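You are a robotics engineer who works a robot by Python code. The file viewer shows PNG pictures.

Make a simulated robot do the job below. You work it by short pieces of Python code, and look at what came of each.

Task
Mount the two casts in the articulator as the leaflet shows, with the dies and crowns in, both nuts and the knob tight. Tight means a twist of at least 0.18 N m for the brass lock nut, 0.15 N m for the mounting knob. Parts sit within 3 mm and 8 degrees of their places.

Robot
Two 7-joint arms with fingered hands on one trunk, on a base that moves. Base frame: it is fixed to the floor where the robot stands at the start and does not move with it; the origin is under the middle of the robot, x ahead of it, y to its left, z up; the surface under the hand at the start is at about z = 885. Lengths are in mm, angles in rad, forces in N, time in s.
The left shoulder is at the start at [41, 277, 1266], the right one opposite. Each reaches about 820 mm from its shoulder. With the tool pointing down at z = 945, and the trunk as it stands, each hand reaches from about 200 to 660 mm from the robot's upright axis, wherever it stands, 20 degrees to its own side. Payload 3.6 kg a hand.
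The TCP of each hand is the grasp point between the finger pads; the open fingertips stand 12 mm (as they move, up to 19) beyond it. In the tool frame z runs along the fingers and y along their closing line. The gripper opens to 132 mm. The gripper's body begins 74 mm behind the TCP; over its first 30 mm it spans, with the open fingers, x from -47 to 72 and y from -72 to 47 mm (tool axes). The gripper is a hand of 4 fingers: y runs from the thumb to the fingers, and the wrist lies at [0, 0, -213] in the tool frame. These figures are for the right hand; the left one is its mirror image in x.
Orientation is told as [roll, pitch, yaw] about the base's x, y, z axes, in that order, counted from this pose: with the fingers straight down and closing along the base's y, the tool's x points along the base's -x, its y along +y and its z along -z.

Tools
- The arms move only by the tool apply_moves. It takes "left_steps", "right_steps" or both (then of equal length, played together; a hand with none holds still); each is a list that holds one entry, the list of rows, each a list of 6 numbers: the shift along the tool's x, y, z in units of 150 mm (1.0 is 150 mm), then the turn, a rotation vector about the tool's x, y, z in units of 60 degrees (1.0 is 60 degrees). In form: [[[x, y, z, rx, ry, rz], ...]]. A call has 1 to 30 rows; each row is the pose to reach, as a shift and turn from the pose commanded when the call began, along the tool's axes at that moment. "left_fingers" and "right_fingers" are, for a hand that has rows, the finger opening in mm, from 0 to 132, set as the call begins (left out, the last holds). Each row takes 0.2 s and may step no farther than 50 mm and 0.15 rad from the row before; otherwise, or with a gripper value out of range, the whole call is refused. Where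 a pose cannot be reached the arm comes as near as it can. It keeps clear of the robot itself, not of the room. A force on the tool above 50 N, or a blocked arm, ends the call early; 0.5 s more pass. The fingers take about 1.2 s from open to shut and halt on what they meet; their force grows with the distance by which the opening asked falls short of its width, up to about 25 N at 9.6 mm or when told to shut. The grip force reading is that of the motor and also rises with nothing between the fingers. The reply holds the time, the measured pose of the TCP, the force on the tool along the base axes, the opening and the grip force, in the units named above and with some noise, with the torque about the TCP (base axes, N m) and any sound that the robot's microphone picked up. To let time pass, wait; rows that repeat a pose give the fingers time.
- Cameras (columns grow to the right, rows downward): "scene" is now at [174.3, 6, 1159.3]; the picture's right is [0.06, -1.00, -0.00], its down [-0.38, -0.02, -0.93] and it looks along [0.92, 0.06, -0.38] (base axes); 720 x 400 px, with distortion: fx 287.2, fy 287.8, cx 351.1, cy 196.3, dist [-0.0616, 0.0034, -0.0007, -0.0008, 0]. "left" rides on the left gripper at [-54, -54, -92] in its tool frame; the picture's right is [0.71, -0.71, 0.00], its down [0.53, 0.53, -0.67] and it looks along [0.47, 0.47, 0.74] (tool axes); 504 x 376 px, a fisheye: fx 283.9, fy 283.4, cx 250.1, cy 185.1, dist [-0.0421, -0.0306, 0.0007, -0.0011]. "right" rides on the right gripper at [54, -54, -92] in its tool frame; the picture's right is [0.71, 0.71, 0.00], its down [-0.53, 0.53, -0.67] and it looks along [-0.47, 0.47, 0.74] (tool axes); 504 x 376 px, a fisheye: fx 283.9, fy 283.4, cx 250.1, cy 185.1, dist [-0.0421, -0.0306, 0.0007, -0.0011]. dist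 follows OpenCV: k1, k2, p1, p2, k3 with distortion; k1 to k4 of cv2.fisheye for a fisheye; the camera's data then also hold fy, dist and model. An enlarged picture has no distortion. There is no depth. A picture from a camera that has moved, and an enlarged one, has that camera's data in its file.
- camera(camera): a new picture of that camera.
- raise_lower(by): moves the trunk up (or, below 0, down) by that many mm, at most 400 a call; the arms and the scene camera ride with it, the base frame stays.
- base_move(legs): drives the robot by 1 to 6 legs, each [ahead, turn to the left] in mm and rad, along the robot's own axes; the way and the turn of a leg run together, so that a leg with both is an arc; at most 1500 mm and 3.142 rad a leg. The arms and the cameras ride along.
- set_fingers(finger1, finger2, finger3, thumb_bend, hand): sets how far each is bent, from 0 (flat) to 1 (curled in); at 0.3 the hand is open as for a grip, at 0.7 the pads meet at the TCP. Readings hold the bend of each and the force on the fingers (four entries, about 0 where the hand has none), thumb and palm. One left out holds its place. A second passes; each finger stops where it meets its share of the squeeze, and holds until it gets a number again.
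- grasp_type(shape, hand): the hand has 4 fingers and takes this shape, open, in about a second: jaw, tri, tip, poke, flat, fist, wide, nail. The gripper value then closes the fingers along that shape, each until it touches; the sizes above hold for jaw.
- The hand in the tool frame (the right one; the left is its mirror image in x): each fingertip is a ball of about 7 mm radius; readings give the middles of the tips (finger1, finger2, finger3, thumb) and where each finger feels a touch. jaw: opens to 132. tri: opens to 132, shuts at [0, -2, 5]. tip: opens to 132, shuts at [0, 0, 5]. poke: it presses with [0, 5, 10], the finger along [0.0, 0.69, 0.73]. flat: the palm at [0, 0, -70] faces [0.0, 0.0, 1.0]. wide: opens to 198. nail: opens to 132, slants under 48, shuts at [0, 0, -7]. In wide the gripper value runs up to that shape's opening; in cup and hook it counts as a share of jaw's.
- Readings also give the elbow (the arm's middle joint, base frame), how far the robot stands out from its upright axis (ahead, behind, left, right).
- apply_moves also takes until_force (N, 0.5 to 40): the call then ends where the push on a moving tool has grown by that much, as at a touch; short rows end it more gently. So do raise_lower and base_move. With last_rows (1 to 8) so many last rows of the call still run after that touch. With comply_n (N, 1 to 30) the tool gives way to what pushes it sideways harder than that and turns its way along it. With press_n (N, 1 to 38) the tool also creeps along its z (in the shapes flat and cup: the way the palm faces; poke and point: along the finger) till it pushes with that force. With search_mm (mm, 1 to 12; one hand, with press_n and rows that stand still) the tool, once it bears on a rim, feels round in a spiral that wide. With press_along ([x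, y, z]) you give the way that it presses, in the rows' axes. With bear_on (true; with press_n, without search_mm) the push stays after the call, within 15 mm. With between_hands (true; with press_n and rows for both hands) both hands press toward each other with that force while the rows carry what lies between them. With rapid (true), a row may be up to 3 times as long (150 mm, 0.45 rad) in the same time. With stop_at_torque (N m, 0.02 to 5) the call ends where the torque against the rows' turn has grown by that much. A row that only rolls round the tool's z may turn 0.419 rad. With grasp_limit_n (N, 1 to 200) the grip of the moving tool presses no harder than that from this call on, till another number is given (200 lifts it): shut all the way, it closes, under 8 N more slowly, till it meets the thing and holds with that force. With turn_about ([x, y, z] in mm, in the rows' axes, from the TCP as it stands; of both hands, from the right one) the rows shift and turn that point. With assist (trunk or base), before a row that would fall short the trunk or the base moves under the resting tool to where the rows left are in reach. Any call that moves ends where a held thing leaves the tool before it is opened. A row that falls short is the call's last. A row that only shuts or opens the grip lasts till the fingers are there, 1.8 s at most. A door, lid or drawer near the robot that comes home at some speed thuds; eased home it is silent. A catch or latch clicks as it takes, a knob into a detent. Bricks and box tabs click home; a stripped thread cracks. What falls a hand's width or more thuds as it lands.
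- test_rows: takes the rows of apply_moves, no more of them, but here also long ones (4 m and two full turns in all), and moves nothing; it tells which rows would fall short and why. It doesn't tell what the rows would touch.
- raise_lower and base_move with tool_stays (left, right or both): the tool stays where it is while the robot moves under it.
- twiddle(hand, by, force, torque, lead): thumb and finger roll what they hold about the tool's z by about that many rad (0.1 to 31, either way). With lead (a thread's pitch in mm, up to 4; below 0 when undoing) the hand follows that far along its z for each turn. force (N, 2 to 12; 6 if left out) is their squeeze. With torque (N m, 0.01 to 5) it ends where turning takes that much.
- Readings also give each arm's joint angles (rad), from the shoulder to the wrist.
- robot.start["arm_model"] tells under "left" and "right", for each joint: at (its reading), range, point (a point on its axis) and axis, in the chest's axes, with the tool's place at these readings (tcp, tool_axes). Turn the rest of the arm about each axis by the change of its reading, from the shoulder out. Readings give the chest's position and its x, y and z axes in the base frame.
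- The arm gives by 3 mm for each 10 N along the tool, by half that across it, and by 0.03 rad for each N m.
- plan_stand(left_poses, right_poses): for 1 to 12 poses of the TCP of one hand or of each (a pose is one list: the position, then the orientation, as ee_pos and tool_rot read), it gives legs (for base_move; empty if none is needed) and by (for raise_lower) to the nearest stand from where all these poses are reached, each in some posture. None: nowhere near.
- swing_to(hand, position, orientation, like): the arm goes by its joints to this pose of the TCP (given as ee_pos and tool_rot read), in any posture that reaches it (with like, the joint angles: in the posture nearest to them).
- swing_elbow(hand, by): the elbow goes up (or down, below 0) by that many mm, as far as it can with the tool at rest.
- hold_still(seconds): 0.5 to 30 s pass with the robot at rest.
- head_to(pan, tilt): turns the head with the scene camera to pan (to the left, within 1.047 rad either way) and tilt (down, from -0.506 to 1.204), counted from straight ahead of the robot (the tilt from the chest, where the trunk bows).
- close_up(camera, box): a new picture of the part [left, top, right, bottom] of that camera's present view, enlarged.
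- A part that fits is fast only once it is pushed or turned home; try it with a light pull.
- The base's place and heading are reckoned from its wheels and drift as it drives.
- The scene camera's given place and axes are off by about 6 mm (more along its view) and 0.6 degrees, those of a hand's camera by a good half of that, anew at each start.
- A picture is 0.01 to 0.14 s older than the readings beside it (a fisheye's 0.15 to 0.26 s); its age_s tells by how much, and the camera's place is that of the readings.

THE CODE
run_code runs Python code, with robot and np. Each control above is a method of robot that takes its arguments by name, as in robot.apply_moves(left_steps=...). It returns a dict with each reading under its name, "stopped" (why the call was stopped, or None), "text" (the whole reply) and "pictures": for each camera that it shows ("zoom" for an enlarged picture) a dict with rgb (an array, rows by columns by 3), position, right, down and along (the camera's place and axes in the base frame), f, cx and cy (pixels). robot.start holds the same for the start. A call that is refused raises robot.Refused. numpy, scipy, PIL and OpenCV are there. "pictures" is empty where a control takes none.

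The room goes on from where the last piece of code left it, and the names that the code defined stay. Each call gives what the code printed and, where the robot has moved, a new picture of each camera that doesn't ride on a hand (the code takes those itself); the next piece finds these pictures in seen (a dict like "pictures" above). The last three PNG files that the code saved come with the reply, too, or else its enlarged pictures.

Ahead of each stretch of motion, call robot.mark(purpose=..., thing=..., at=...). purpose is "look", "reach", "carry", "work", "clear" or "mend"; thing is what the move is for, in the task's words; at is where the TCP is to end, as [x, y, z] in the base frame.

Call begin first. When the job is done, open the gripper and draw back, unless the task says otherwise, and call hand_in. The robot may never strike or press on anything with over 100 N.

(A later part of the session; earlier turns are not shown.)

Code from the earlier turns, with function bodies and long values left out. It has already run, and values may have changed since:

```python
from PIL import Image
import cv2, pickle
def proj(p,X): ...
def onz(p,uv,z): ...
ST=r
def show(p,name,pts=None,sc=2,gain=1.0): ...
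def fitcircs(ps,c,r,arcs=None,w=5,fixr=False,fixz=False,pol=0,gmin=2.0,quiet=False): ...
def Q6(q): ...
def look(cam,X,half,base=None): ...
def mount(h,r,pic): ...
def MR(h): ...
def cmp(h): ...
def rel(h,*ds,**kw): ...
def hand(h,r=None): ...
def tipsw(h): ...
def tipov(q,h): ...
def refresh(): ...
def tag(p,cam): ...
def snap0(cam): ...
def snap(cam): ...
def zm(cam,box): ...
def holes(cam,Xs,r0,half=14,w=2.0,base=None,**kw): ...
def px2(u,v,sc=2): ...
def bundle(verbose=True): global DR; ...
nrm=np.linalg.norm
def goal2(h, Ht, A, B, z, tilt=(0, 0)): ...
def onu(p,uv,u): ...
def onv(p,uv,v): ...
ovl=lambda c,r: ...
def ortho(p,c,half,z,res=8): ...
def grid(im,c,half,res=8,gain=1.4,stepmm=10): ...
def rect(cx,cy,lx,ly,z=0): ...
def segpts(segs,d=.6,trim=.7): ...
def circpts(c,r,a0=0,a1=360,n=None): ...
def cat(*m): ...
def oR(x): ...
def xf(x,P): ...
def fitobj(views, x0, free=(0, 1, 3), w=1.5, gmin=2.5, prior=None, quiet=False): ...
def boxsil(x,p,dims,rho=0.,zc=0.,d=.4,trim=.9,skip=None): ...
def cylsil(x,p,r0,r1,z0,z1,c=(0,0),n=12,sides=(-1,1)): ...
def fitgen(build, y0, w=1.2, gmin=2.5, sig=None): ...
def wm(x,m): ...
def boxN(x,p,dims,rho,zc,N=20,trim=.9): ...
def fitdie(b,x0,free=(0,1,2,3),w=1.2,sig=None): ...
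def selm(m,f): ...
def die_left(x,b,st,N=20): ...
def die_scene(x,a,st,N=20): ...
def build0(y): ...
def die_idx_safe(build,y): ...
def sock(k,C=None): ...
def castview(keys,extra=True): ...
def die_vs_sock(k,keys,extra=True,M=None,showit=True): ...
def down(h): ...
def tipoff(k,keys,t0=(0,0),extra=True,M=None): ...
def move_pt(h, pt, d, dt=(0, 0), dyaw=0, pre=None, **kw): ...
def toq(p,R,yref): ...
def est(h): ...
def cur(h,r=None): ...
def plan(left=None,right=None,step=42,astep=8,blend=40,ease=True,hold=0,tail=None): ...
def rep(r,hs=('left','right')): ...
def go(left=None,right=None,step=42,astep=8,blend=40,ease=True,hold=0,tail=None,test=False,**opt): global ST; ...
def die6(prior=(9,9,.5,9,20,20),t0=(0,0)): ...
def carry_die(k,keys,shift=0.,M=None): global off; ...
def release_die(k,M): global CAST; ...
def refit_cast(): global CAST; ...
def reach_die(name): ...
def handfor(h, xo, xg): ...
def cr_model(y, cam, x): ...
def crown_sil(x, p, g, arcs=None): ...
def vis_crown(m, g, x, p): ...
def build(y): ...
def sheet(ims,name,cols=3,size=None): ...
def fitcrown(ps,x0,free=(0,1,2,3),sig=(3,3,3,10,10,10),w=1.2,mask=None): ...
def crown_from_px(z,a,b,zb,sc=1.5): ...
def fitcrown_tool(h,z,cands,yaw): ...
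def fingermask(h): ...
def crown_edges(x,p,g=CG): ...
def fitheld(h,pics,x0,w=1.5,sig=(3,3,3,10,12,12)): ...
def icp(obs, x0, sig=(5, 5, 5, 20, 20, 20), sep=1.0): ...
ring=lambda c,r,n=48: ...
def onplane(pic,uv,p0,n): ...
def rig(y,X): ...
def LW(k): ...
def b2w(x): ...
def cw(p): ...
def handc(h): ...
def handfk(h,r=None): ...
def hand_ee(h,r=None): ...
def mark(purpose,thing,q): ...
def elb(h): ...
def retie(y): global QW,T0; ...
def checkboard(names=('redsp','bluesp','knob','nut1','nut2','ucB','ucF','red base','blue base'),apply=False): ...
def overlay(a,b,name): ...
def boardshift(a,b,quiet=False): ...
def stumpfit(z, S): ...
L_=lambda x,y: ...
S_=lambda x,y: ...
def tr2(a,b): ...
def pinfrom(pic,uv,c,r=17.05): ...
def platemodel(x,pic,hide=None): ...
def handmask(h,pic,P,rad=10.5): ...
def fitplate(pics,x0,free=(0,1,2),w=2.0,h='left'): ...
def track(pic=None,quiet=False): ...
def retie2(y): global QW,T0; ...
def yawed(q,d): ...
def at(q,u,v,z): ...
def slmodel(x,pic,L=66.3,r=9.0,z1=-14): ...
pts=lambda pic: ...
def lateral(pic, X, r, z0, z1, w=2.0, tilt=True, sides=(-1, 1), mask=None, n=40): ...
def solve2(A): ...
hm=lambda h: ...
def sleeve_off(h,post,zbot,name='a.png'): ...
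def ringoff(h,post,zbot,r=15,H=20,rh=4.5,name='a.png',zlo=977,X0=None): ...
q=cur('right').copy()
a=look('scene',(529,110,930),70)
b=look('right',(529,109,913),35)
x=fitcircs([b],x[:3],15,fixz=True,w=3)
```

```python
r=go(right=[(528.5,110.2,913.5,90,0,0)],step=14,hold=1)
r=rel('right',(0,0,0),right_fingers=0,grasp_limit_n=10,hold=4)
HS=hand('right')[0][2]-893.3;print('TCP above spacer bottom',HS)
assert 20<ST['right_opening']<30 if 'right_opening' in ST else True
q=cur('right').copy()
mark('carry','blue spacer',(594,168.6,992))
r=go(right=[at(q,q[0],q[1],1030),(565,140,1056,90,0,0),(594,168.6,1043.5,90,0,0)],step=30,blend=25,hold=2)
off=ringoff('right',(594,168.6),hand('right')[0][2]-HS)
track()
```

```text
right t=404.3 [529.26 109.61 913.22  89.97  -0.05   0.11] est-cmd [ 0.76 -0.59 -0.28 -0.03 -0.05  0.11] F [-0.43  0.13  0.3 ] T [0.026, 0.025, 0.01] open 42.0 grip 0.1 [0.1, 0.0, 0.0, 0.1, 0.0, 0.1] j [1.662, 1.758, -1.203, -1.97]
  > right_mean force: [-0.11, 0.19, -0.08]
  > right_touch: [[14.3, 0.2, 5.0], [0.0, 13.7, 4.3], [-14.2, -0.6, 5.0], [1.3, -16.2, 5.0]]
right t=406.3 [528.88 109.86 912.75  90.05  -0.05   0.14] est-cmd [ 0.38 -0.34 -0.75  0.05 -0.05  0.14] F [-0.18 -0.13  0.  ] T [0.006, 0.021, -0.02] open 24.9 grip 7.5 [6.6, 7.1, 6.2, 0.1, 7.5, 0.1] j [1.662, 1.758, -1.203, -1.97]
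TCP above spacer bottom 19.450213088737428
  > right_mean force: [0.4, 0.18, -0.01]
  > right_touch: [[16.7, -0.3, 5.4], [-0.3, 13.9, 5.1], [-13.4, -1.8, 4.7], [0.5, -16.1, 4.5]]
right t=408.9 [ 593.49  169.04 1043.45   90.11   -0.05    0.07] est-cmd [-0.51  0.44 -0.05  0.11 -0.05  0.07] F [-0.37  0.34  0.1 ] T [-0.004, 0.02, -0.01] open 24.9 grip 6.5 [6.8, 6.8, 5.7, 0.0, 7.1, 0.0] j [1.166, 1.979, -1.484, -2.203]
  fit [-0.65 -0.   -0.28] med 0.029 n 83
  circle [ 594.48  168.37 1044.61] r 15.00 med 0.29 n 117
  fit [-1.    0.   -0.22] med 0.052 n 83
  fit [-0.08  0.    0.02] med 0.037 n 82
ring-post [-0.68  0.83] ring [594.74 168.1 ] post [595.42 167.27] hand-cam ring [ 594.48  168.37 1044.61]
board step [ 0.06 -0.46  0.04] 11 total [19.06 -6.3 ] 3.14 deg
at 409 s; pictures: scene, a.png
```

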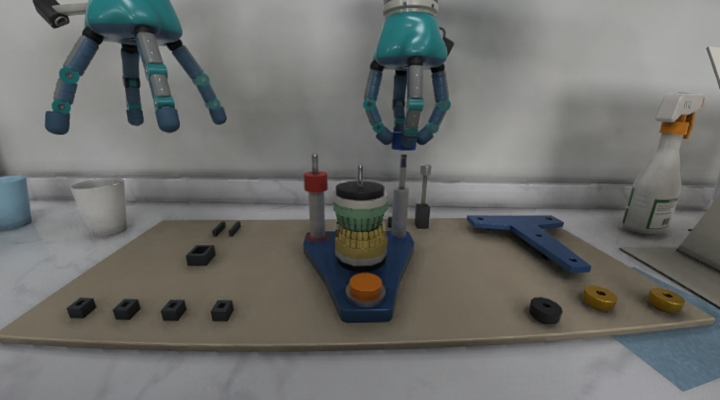

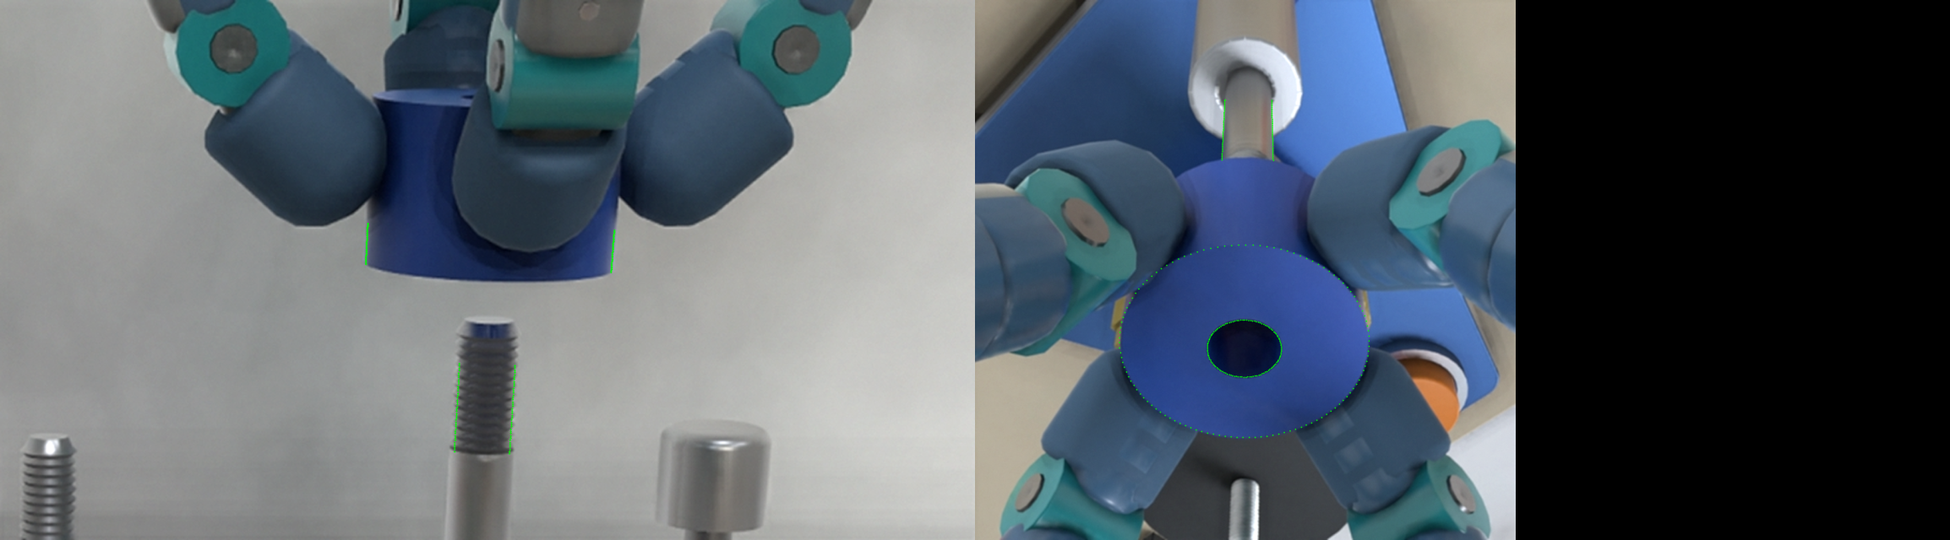

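```python
r=rel('right',(0.5,-0.6,-3),step=3,tail=[2,2,2,3,4,5,5,5,5,5,4,3,2,2,2],until_force=4,comply_n=2)
print('bottom',hand('right')[0][2]-HS)
a=look('scene',(593,169,990),50);b=look('scene',(580,-30,910),110)
sheet([show(a,None,sc=2,gain=1.4),show(b,None,sc=2,gain=1.4)],'a.png',cols=2,size=800)
```

```text
> right_touch: [[15.9, 0.0, 4.0], [-1.0, 14.1, 5.3], [-13.7, -1.3, 5.3], [1.5, -16.4, 4.5]]
right t=412.8 [594.14 168.9  992.05  90.03  -0.02  -0.04] est-cmd [-0.26  0.48  2.55  0.07 -0.02 -0.04] F [-0.17 -0.74  2.9 ] T [0.026, 0.025, 0.02] open 26.1 grip 10.1 [8.1, 9.1, 7.1, 0.0, 9.0, 0.0] j [1.204, 1.909, -1.403, -2.173]
bottom 972.5977827592277
at 415 s; pictures: scene, a.png
```

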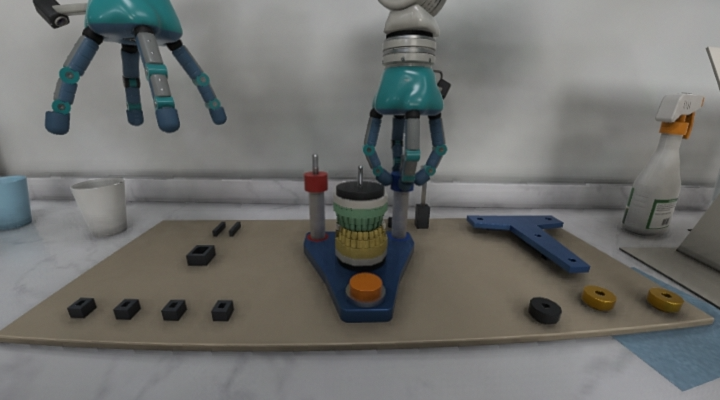

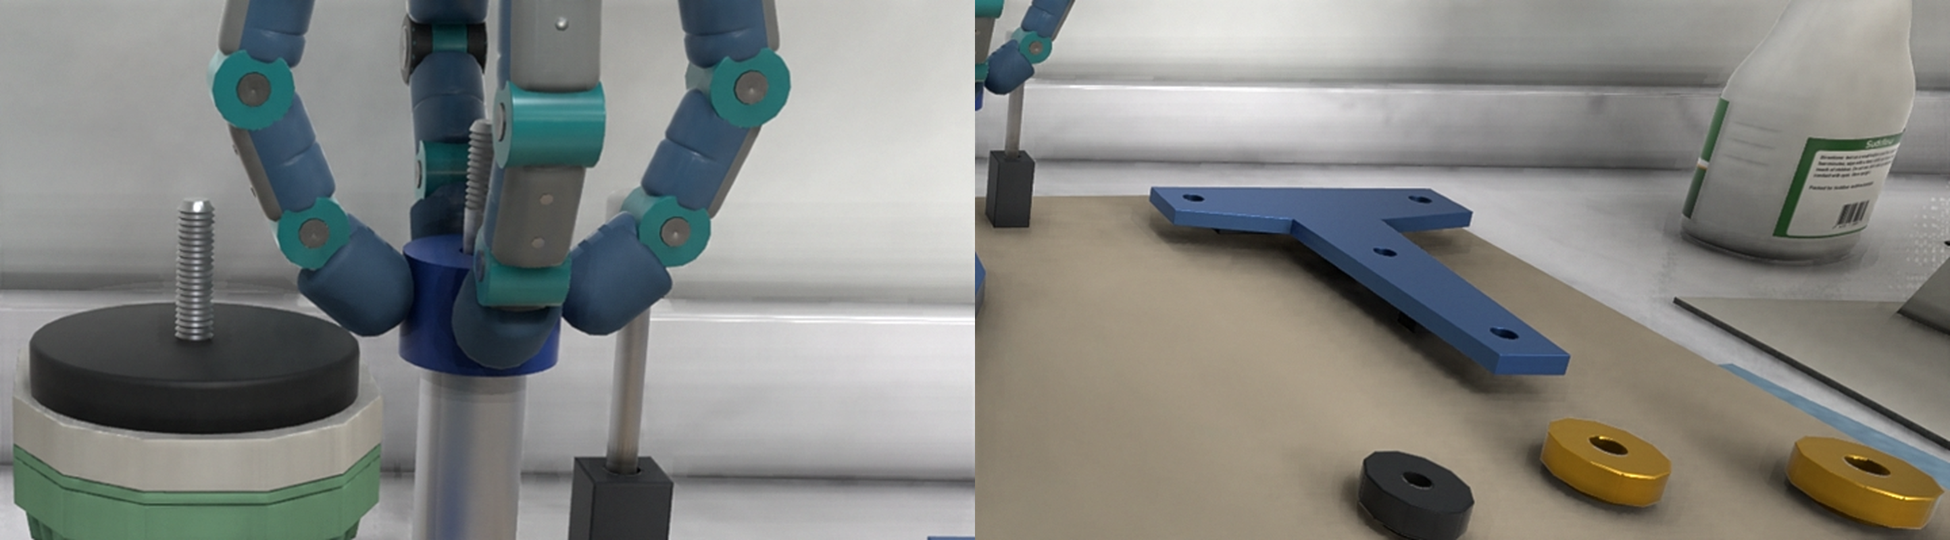

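```python
q=cur('right').copy()
mark('clear','blue spacer',(594,168.6,1045))
r=go(right=[q,at(q,q[0],q[1],q[2]+2)],right_fingers=43,hold=1)
r=go(right=[at(q,594,168.6,1046)],step=28)
track();track()
```

```text
right t=416.1 [593.64 168.21 990.86  90.09  -0.09   0.1 ] est-cmd [-0.5  -0.69 -3.19  0.06 -0.07  0.14] F [-0.06 -0.21  0.3 ] T [-0.035, 0.024, -0.04] open 38.1 grip 0.2 [0.0, 0.0, 0.0, 0.0, 0.0, 0.0] j [1.203, 1.909, -1.405, -2.175]
right t=417.8 [ 592.94  169.1  1044.68   89.94    0.01    0.03] est-cmd [-1.06  0.5  -1.32 -0.09  0.02  0.07] F [ 0.32  0.46 -1.  ] T [0.018, 0.013, 0.0] open 42.8 grip 0.1 [0.0, 0.0, 0.1, 0.1, 0.0, 0.0] j [1.171, 1.943, -1.506, -2.189]
board step [ 0.12 -0.38  0.04] 12 total [19.2  -6.67] 3.18 deg
board step [-0.03 -0.02 -0.01] 12 total [19.17 -6.69] 3.17 deg
at 418 s; pictures: scene
```

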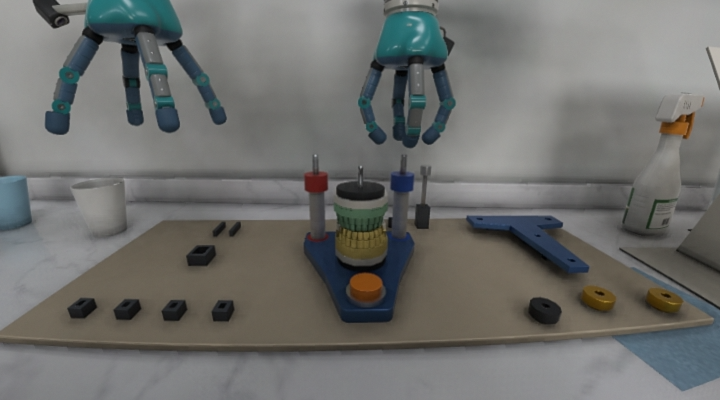

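```python
base=snap('scene')
Xs=np.array([[636.1,21.4,913.8],[634.7,-88.5,913.8],[575.4,-32.7,913.8],[509.3,-31.8,913.8]])
H_,ims=holes('scene',Xs,4.3,base=base,w=3)
a=look('scene',(570,-33,905),80,base);b=cw(zm('scene',[590,20,720,300]))
sheet([show(a,None,sc=2,gain=2.0),show(b,None,pts=np.array([[540,-150,1146],[400,-150,886],[600,-150,886]]),sc=2,gain=1.4)],'a.png',cols=2,size=900)
print(elb('right'))
go(right=[(585,100,1050,45,0,0),(561,-33,1020,-45,0,0),(561,-33,916,-45,0,0)],test=True)
```

```text
hole scene [636.1  21.4 913.8] r 4.30 med nan n 0
  hole scene [634.3  -84.01 913.8 ] r 5.77 med 0.52 n 59
  hole scene [574.04 -26.29 913.8 ] r 8.24 med 0.48 n 35
  hole scene [505.69 -47.89 913.8 ] r 21.78 med 0.56 n 28
[ 399.66  -46.78 1268.7 ]
rows 20 every row is in reach
at 418 s; pictures: scene, a.png
```

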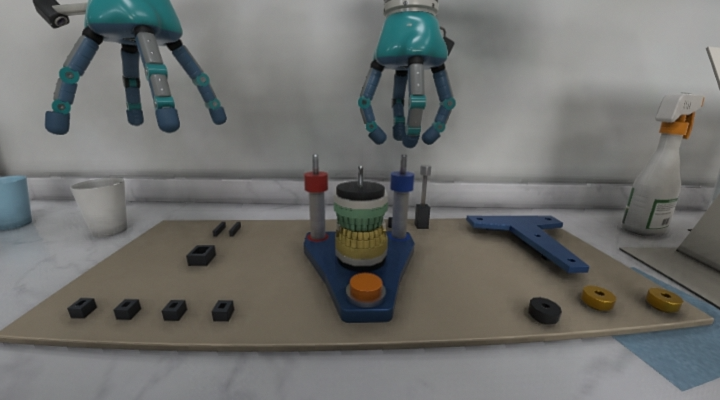

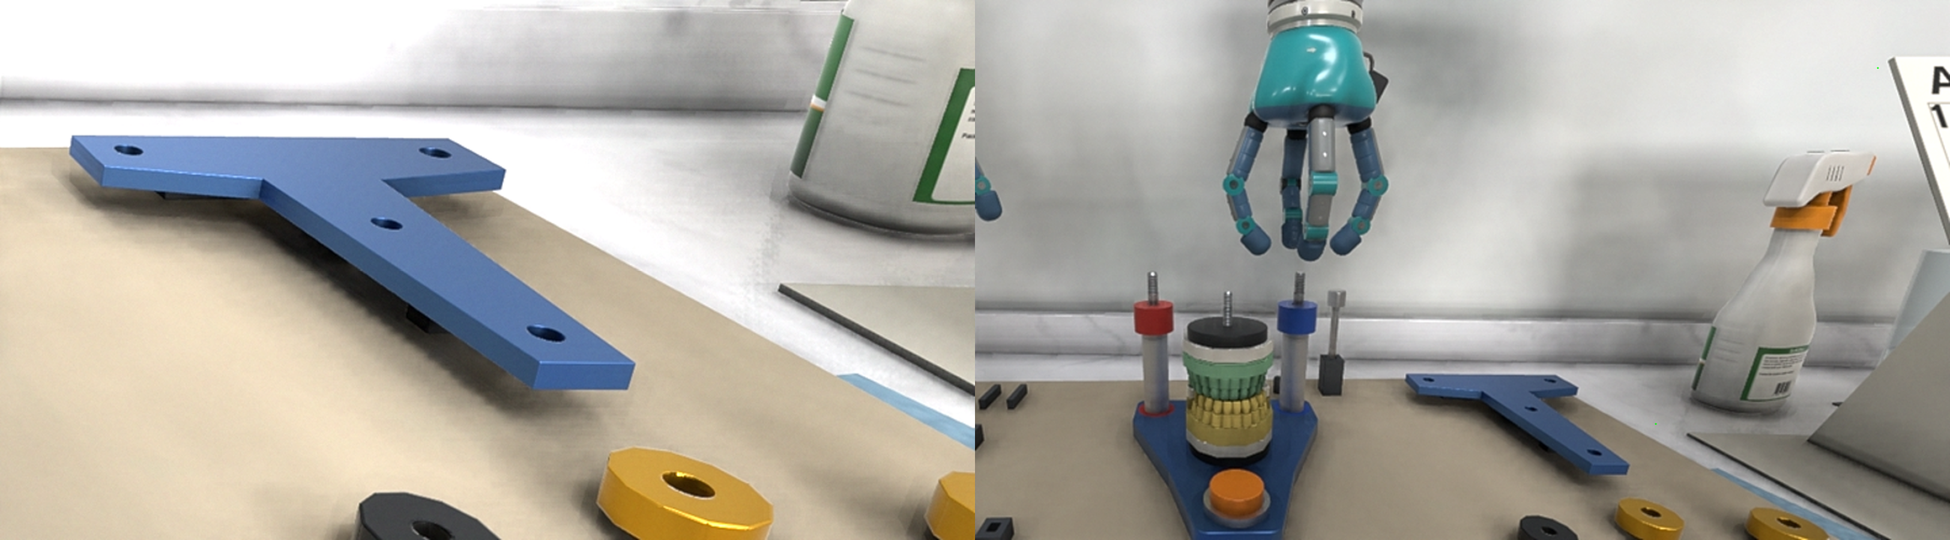

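```python
print(est('right'),est('left'))
base=snap('scene')
a=look('scene',(570,-33,905),80,base)
OUT=np.array([(647.3,-102.9),(616.9,-102),(608,-51.9),(494.1,-43.2),(495.7,-19.4),(609.3,-12.1),(620.2,36.5),(649.5,36.3)])
im=show(a,None,sc=2,gain=2.0)
for P in np.r_[np.c_[OUT,np.full(8,913.8)],Xs]:
    q=proj(a,P).ravel()*2;cv2.circle(im,(int(q[0]),int(q[1])),3,(255,0,0),-1)
Image.fromarray(im).save('a.png');print(im.shape)
```

```text
[ 592.83  169.46 1044.68   89.91    0.01    0.03] [ 550.53  448.22 1065.23  134.19    0.01   -0.19]
(798, 1440, 3)
at 418 s; pictures: a.png
```

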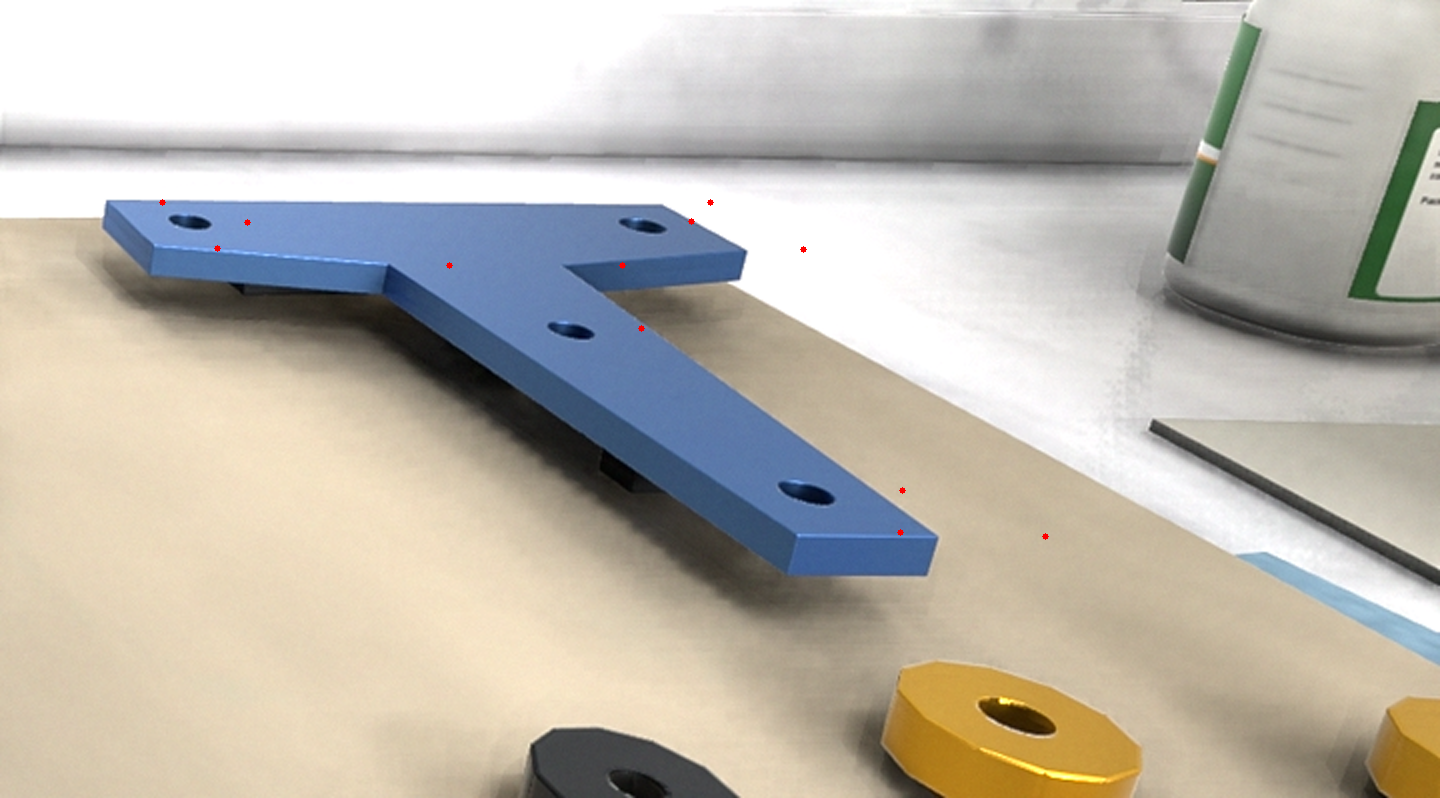

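```python
hp=[(189,221),(642,226),(571,329),(806,492)]
Xs=np.array([onz(a,np.array(h_)/2,913.8) for h_ in hp]);print(Xs)
cp=[(106,200),(662,205),(746,250),(565,267),(938,538),(797,534),(389,264),(155,246)]
Oc=np.array([onz(a,np.array(h_)/2,913.8) for h_ in cp]);print(Oc)
H_,ims=holes('scene',Xs,4.3,base=base,w=1.5)
o=(H_[0]+H_[1])/2;ex=o-H_[3];ex/=nrm(ex);ey=np.array([-ex[1],ex[0],0])
print('origin',o,'yaw',np.degrees(np.arctan2(ex[1],ex[0])))
print(np.c_[(H_-o)@ex,(H_-o)@ey]);print(np.c_[(Oc-o)@ex,(Oc-o)@ey])
print('support corners',onz(a,np.array([633,492])/2,893.3),onz(a,np.array([600,467])/2,893.3),onz(a,np.array([246,293])/2,893.3))
```

```text
[[637.28  35.29 913.8 ]
 [631.9  -73.97 913.8 ]
 [575.26 -17.33 913.8 ]
 [509.08 -14.05 913.8 ]]
[[651.64  49.65 913.8 ]
 [645.56 -89.06 913.8 ]
 [616.67 -87.93 913.8 ]
 [607.68 -38.23 913.8 ]
 [493.98 -24.44 913.8 ]
 [495.78  -1.57 913.8 ]
 [610.22   1.43 913.8 ]
 [621.87  50.72 913.8 ]]
  hole scene [637.02  35.35 913.8 ] r 4.75 med 0.10 n 120
  hole scene [632.33 -74.24 913.8 ] r 4.70 med 0.14 n 120
  hole scene [574.81 -16.81 913.8 ] r 4.12 med 0.11 n 120
  hole scene [509.09 -13.98 913.8 ] r 3.94 med 0.09 n 120
origin [634.67 -19.44 913.8 ] yaw -2.491492923749966
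[[  -0.04   54.85]
 [   0.04  -54.85]
 [ -59.92    0.03]
 [-125.7    -0.  ]]
[[  13.95   69.76]
 [  13.91  -69.07]
 [ -15.01  -69.2 ]
 [ -26.15  -19.94]
 [-140.35  -11.11]
 [-139.54   11.82]
 [ -25.34   19.79]
 [ -15.84   69.54]]
support corners [544.02 -12.7  893.3 ] [553.79 -12.89 893.3 ] [640.01  16.63 893.3 ]
at 418 s; pictures: 1710_zoom.png, 1711_zoom.png, 1712_zoom.png
```

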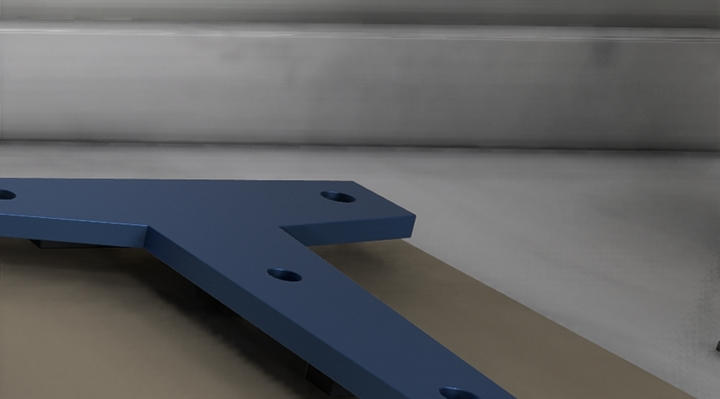

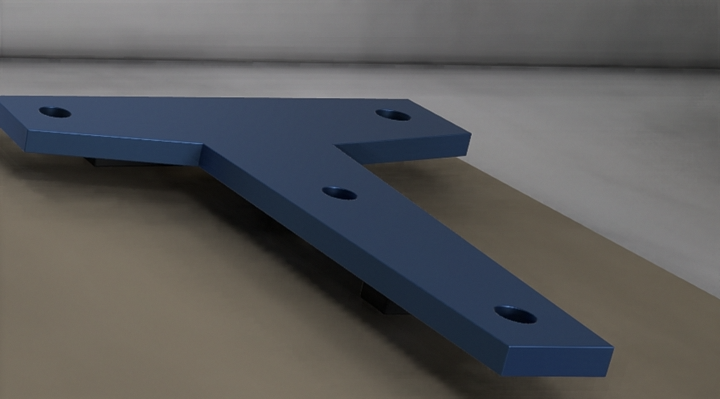

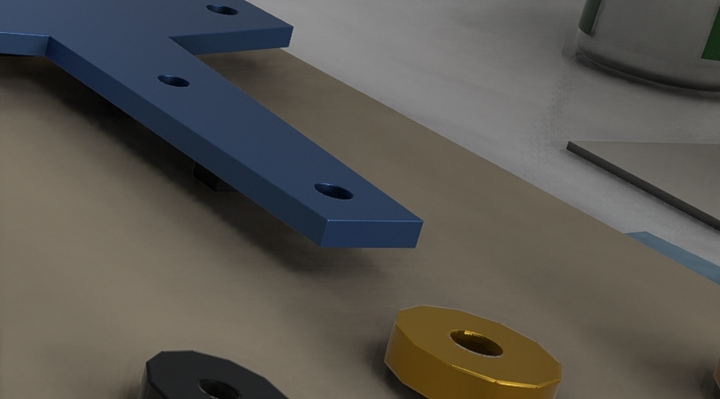

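```python
TO=np.array([(14,69.5),(14,-69.5),(-15.5,-69.5),(-26,-20),(-140,-11.7),(-140,11.7),(-26,20),(-15.5,69.5)])
TH=[((0,55),4.7),((0,-55),4.7),((-60,0),4.1),((-126,0),3.9)]
XT=Q6((o[0],o[1],913.8,-2.5,0,0))
G=xf(XT,[-74,0,0])[0];print(G)
mark('reach','upper arm',(G[0],G[1],916))
r=go(right=[(585,100,1056,45,0,0),(G[0]+2,G[1]+10,1035,-38,0,0),(G[0],G[1],960,-47.5,0,0)],step=30,blend=30,right_fingers=80,hold=2)
b=cw(snap('right'));a=look('scene',(570,-16,930),90)
print(elb('right'),tipsw('right'))
P=xf(XT,np.c_[TO,np.zeros(8)])
sheet([show(a,None,sc=2,gain=1.6),show(b,None,pts=P,sc=2,gain=1.3)],'a.png',cols=2,size=950)
```

```text
[560.74 -16.21 913.8 ]
  > right_mean force: [-0.13, 0.0, 0.26]
right t=422.2 [558.59 -17.18 956.81 -47.68   0.13   0.28] est-cmd [-2.15 -0.96 -3.19 -0.18  0.13  0.28] F [0.24 0.35 0.4 ] T [0.007, -0.039, 0.0] open 79.3 grip 0.1 [0.0, 0.1, 0.0, 0.1, 0.0, 0.0] j [1.621, 1.99, -1.129, 0.035]
[ 348.89 -183.34 1287.4 ] [[528.18  17.11 951.44]
 [592.73  13.8  951.71]
 [589.38 -51.45 951.68]
 [524.4  -48.41 951.5 ]]
at 422 s; pictures: scene, a.png
```

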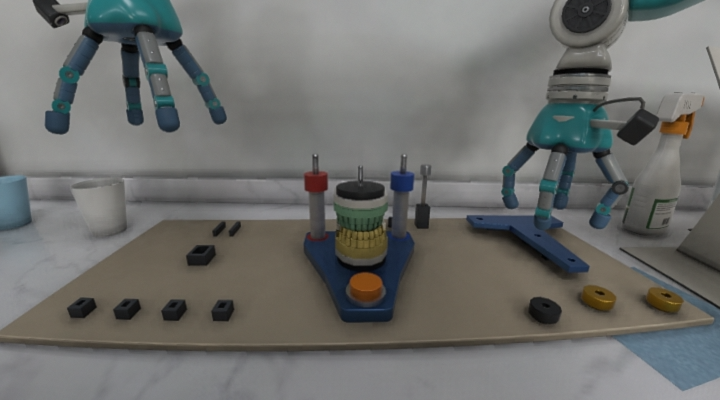

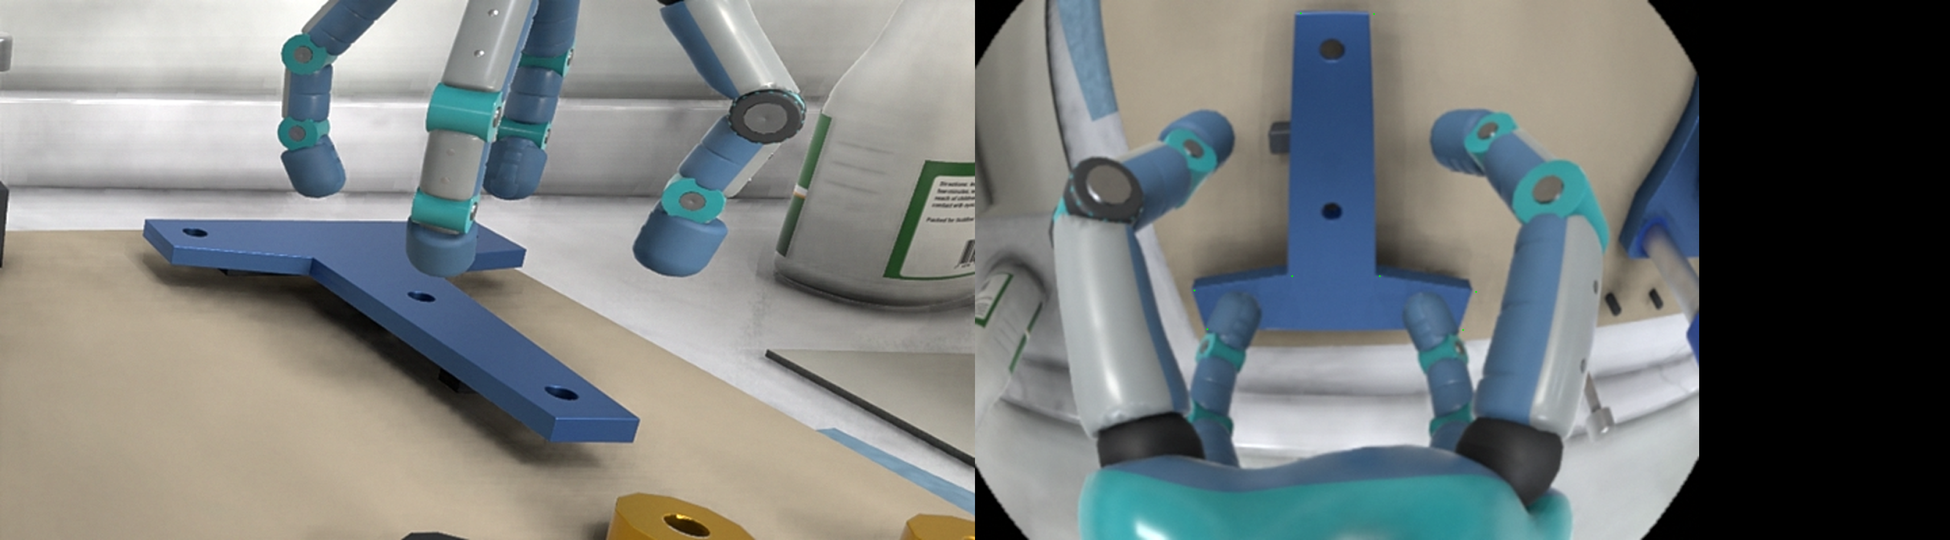

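```python
now=snap('scene')
ims=[cv2.resize(np.clip(np.asarray(p_['rgb'])[0:330,540:720]*1.4,0,255).astype(np.uint8),None,fx=3,fy=3,interpolation=cv2.INTER_CUBIC) for p_ in (base,now)]
Image.fromarray(np.concatenate(ims,1)).save('b.png')
def Tmodel(pic,x,mask=None,holes_=(0,1,2,3),z=0):
    m=[segpts([((*TO[i],z),(*TO[(i+1)%8],z)) for i in range(8)],d=1.0,trim=1.5)]+[circpts((*TH[i][0],z),TH[i][1]) for i in holes_]
    P,T=cat(*m);W=xf(x,P);uv=proj(pic,W);Hh,Ww=pic['rgb'].shape[:2]
    k=(uv[:,0]>6)&(uv[:,0]<Ww-6)&(uv[:,1]>6)&(uv[:,1]<Hh-6)
    if mask is not None: k&=mask(pic,W)
    return P[k],T[k]
b=cw(snap('right'));b2=look('right',xf(XT,[-75,0,0])[0],62)
x1=fitobj([(b,Tmodel(b,XT,hm('right'))),(b2,Tmodel(b2,XT,hm('right')))],XT,free=(0,1,3),w=2)
x2=fitobj([(b,Tmodel(b,XT,hm('right'))),(b2,Tmodel(b2,XT,hm('right')))],x1,free=(0,1,2,3,4,5),w=1)
sheet([show(b,None,sc=2,gain=1.3),show(b2,None,sc=2,gain=1.3)],'a.png',cols=2,size=950)
print(ST['text'][:600])
```

```text
fit [633.79 -21.07 913.8   -2.58   0.     0.  ] med 0.172 mm n 1095
  fit [634.23 -21.05 913.23  -2.54  -0.04  -0.13] med 0.139 mm n 1105
time_s: 422.2
left_ee_pos: [645.2, 301.9, 1065.8]
left_tool_rot: [-0.001, 0.001, 2.164]
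left_wrist_force: [0.2, 0.3, -0.5]
left_mean force: [0.05, -0.18, 0.29]
left_torque: [0.0, 0.02, -0.01]
left_opening: 131.8
left_finger_force: 0.1
left_shape: jaw
left_bend: [0.29, 0.29, 0.29, 0.3]
left_finger forces: [0.0, 0.0, 0.0, 0.1, 0.0, 0.0]
left_fingertips: [[-73.4, 0.1, 4.9], [0.1, 72.9, 4.7], [73.7, 0.6, 5.0], [-0.3, -73.0, 5.2]]
left_joint angles: [1.641, 1.021, -1.246, 1.681, -1.333, 1.663, 1.833]
left_elbow: [523.5, 560.5, 1245.6]
right_ee_pos: [571.7, -157.4, 957.6]
right_tool_rot: [-0.001, 0.
at 422 s; pictures: b.png, a.png
```

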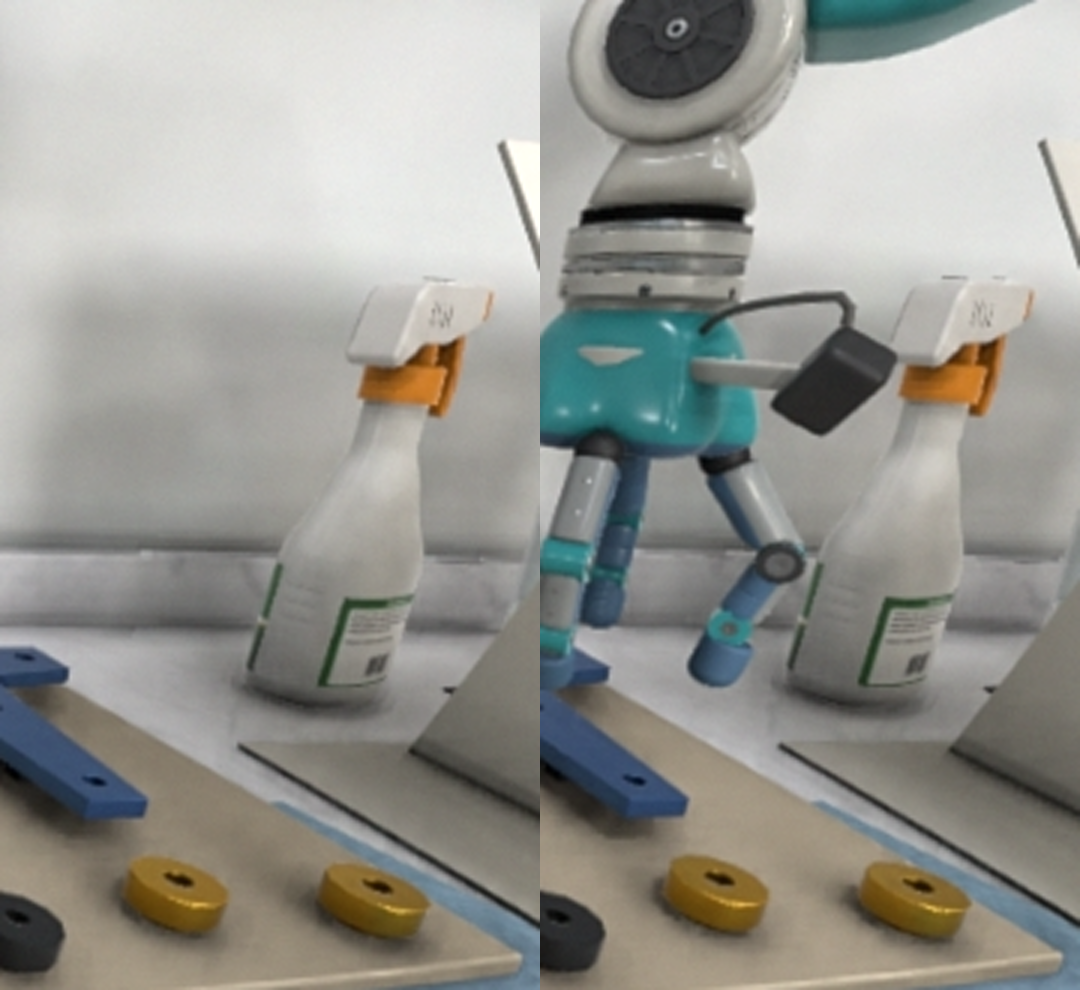

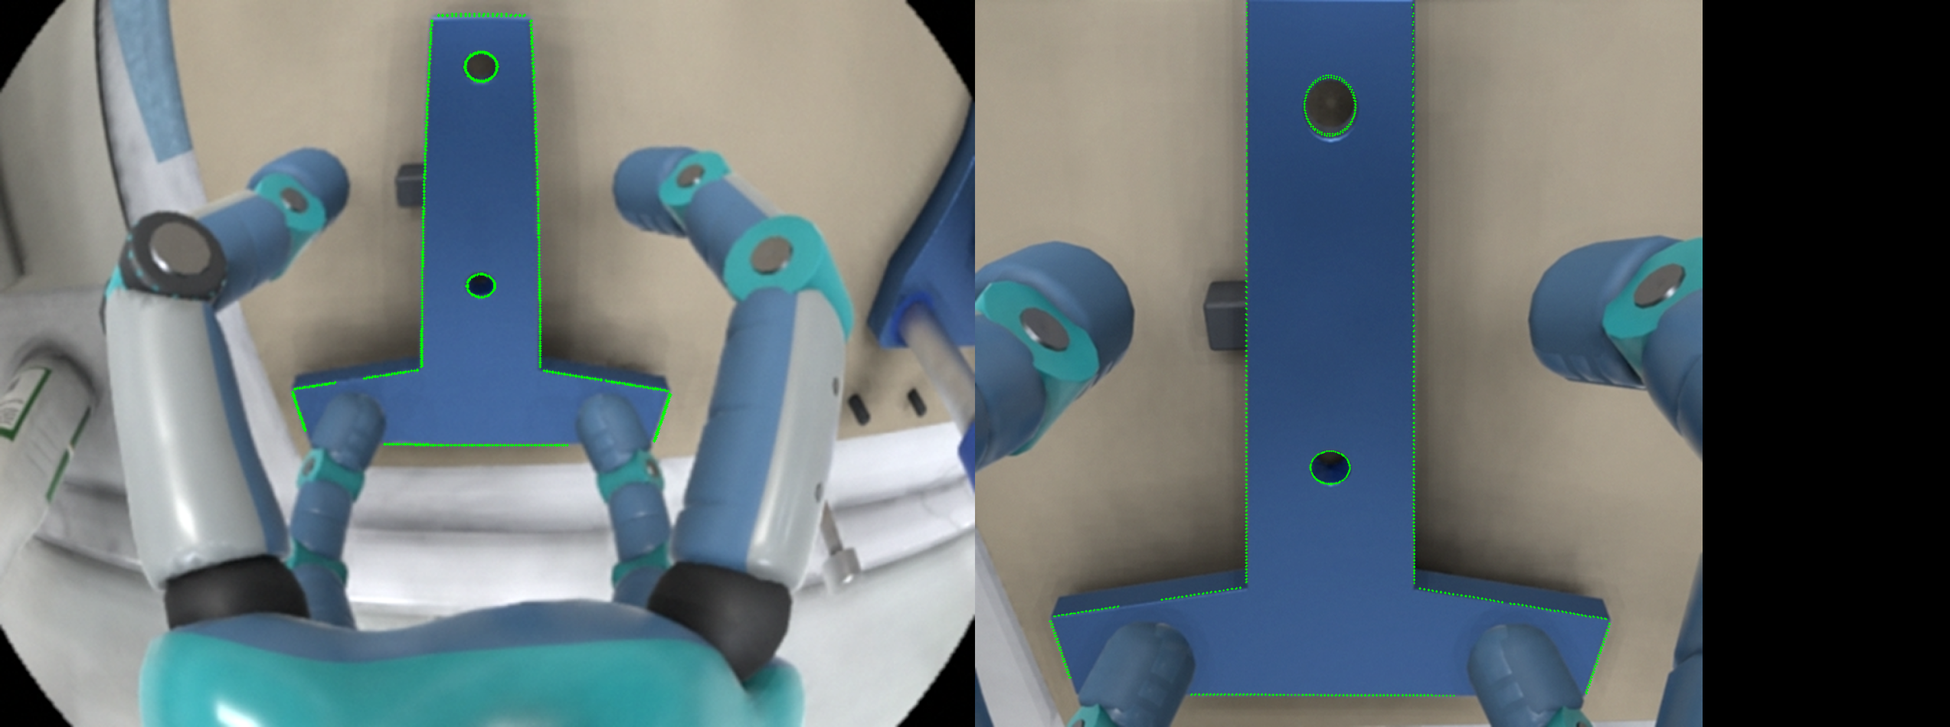

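```python
XT=x1.copy();XT[0]=634.0
G=xf(XT,[-74,0,0])[0]
r=go(right=[(G[0]+1.0,G[1]+0.6,917.5,-47.5,0,-0.1)],step=12,hold=2)
print(G,elb('right'),tipsw('right'))
a=look('scene',(565,-16,915),55);b=look('right',(560,-17,912),45)
sheet([show(a,None,sc=2,gain=1.6),show(b,None,sc=2,gain=1.3)],'a.png',cols=2,size=800)
```

```text
> right_mean force: [0.46, -0.14, -0.08]
right t=423.8 [561.85 -17.66 914.8  -47.64   0.11  -0.15] est-cmd [ 0.77 -0.52 -2.7  -0.14  0.11 -0.05] F [0.29 0.66 1.2 ] T [0.015, -0.028, -0.02] open 79.3 grip 0.0 [0.0, 0.0, 0.0, 0.0, 0.1, 0.0] j [1.604, 1.934, -1.04, 0.052]
[560.07 -17.75 913.8 ] [ 363.3  -179.85 1263.4 ] [[531.45  16.6  909.19]
 [595.99  13.34 909.95]
 [592.7  -51.92 909.91]
 [527.72 -48.92 909.25]]
at 424 s; pictures: scene, a.png
```

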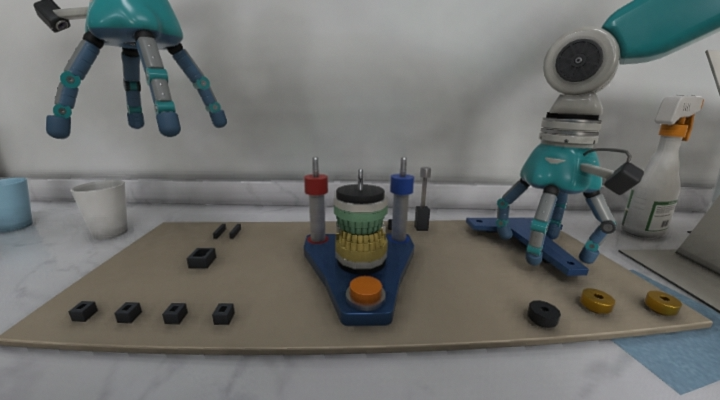

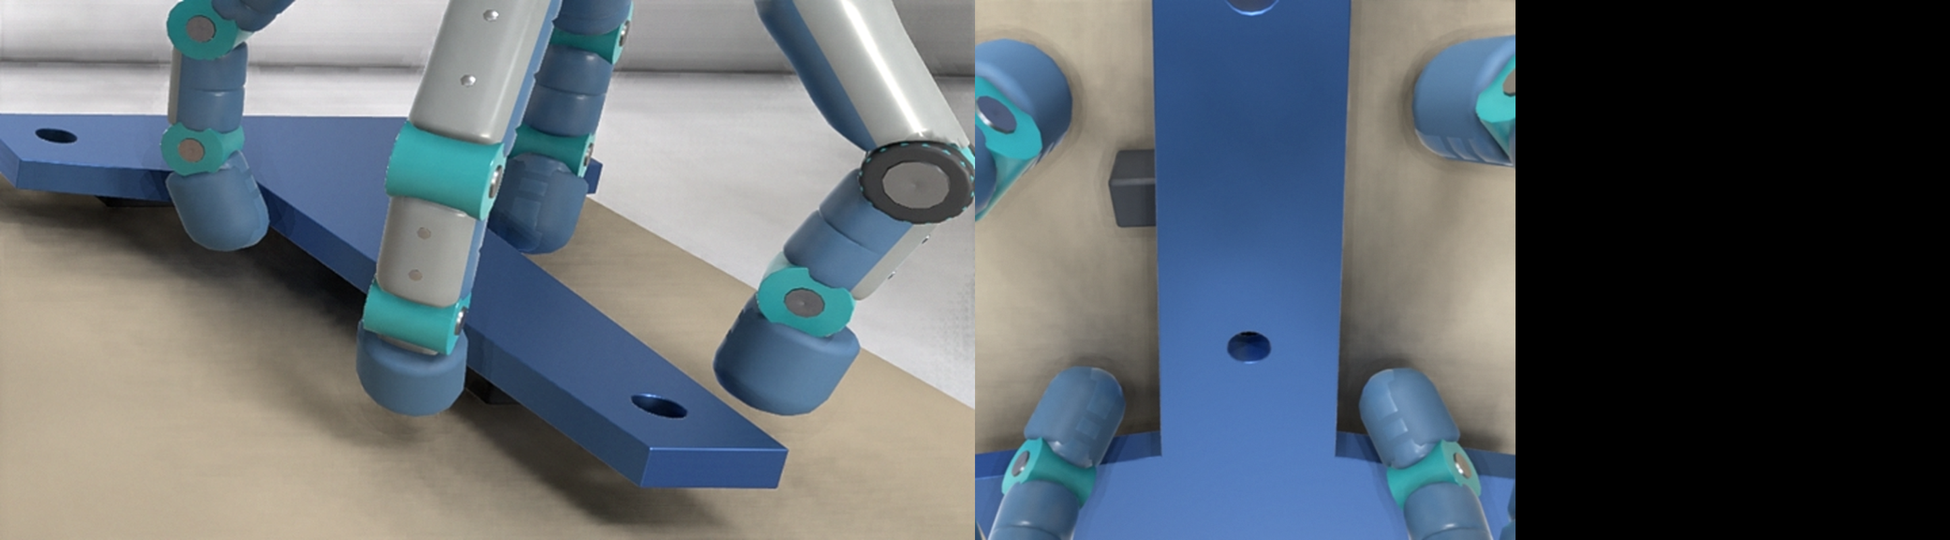

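```python
r=rel('right',(-0.5,0,0.6),right_fingers=0,grasp_limit_n=20,hold=5)
print(tipsw('right'))
b=cw(snap('right'));b2=look('right',xf(XT,[-70,0,0])[0],62);a=look('scene',(565,-16,915),70)
x2=fitobj([(b,Tmodel(b,XT,hm('right'))),(b2,Tmodel(b2,XT,hm('right')))],XT,free=(0,1,2,3,4,5),w=1.5)
sheet([show(a,None,sc=2,gain=1.6),show(b2,None,sc=2,gain=1.3)],'a.png',cols=2,size=800)
```

```text
> right_mean force: [-0.58, -0.11, 0.13]
  > right_touch: [[21.5, -0.8, 2.6], [-1.1, 27.1, 4.3], [-25.7, 1.3, 4.8], [-0.7, -21.3, 2.7]]
right t=426.8 [561.18 -17.53 915.22 -47.66   0.15  -0.03] est-cmd [ 0.6  -0.38 -2.88 -0.16  0.15  0.07] F [-0.17  0.38 -1.6 ] T [0.013, 0.043, -0.01] open 42.4 grip 19.6 [19.4, 19.1, 18.9, 0.0, 18.9, 0.0] j [1.602, 1.936, -1.042, 0.054]
[[544.99  -0.35 912.96]
 [580.99   0.53 912.58]
 [578.66 -37.3  912.48]
 [544.12 -32.79 911.77]]
  fit [634.77 -19.9  916.59  -1.91  -5.05  -0.38] med 0.186 mm n 397
at 429 s; pictures: scene, a.png
```

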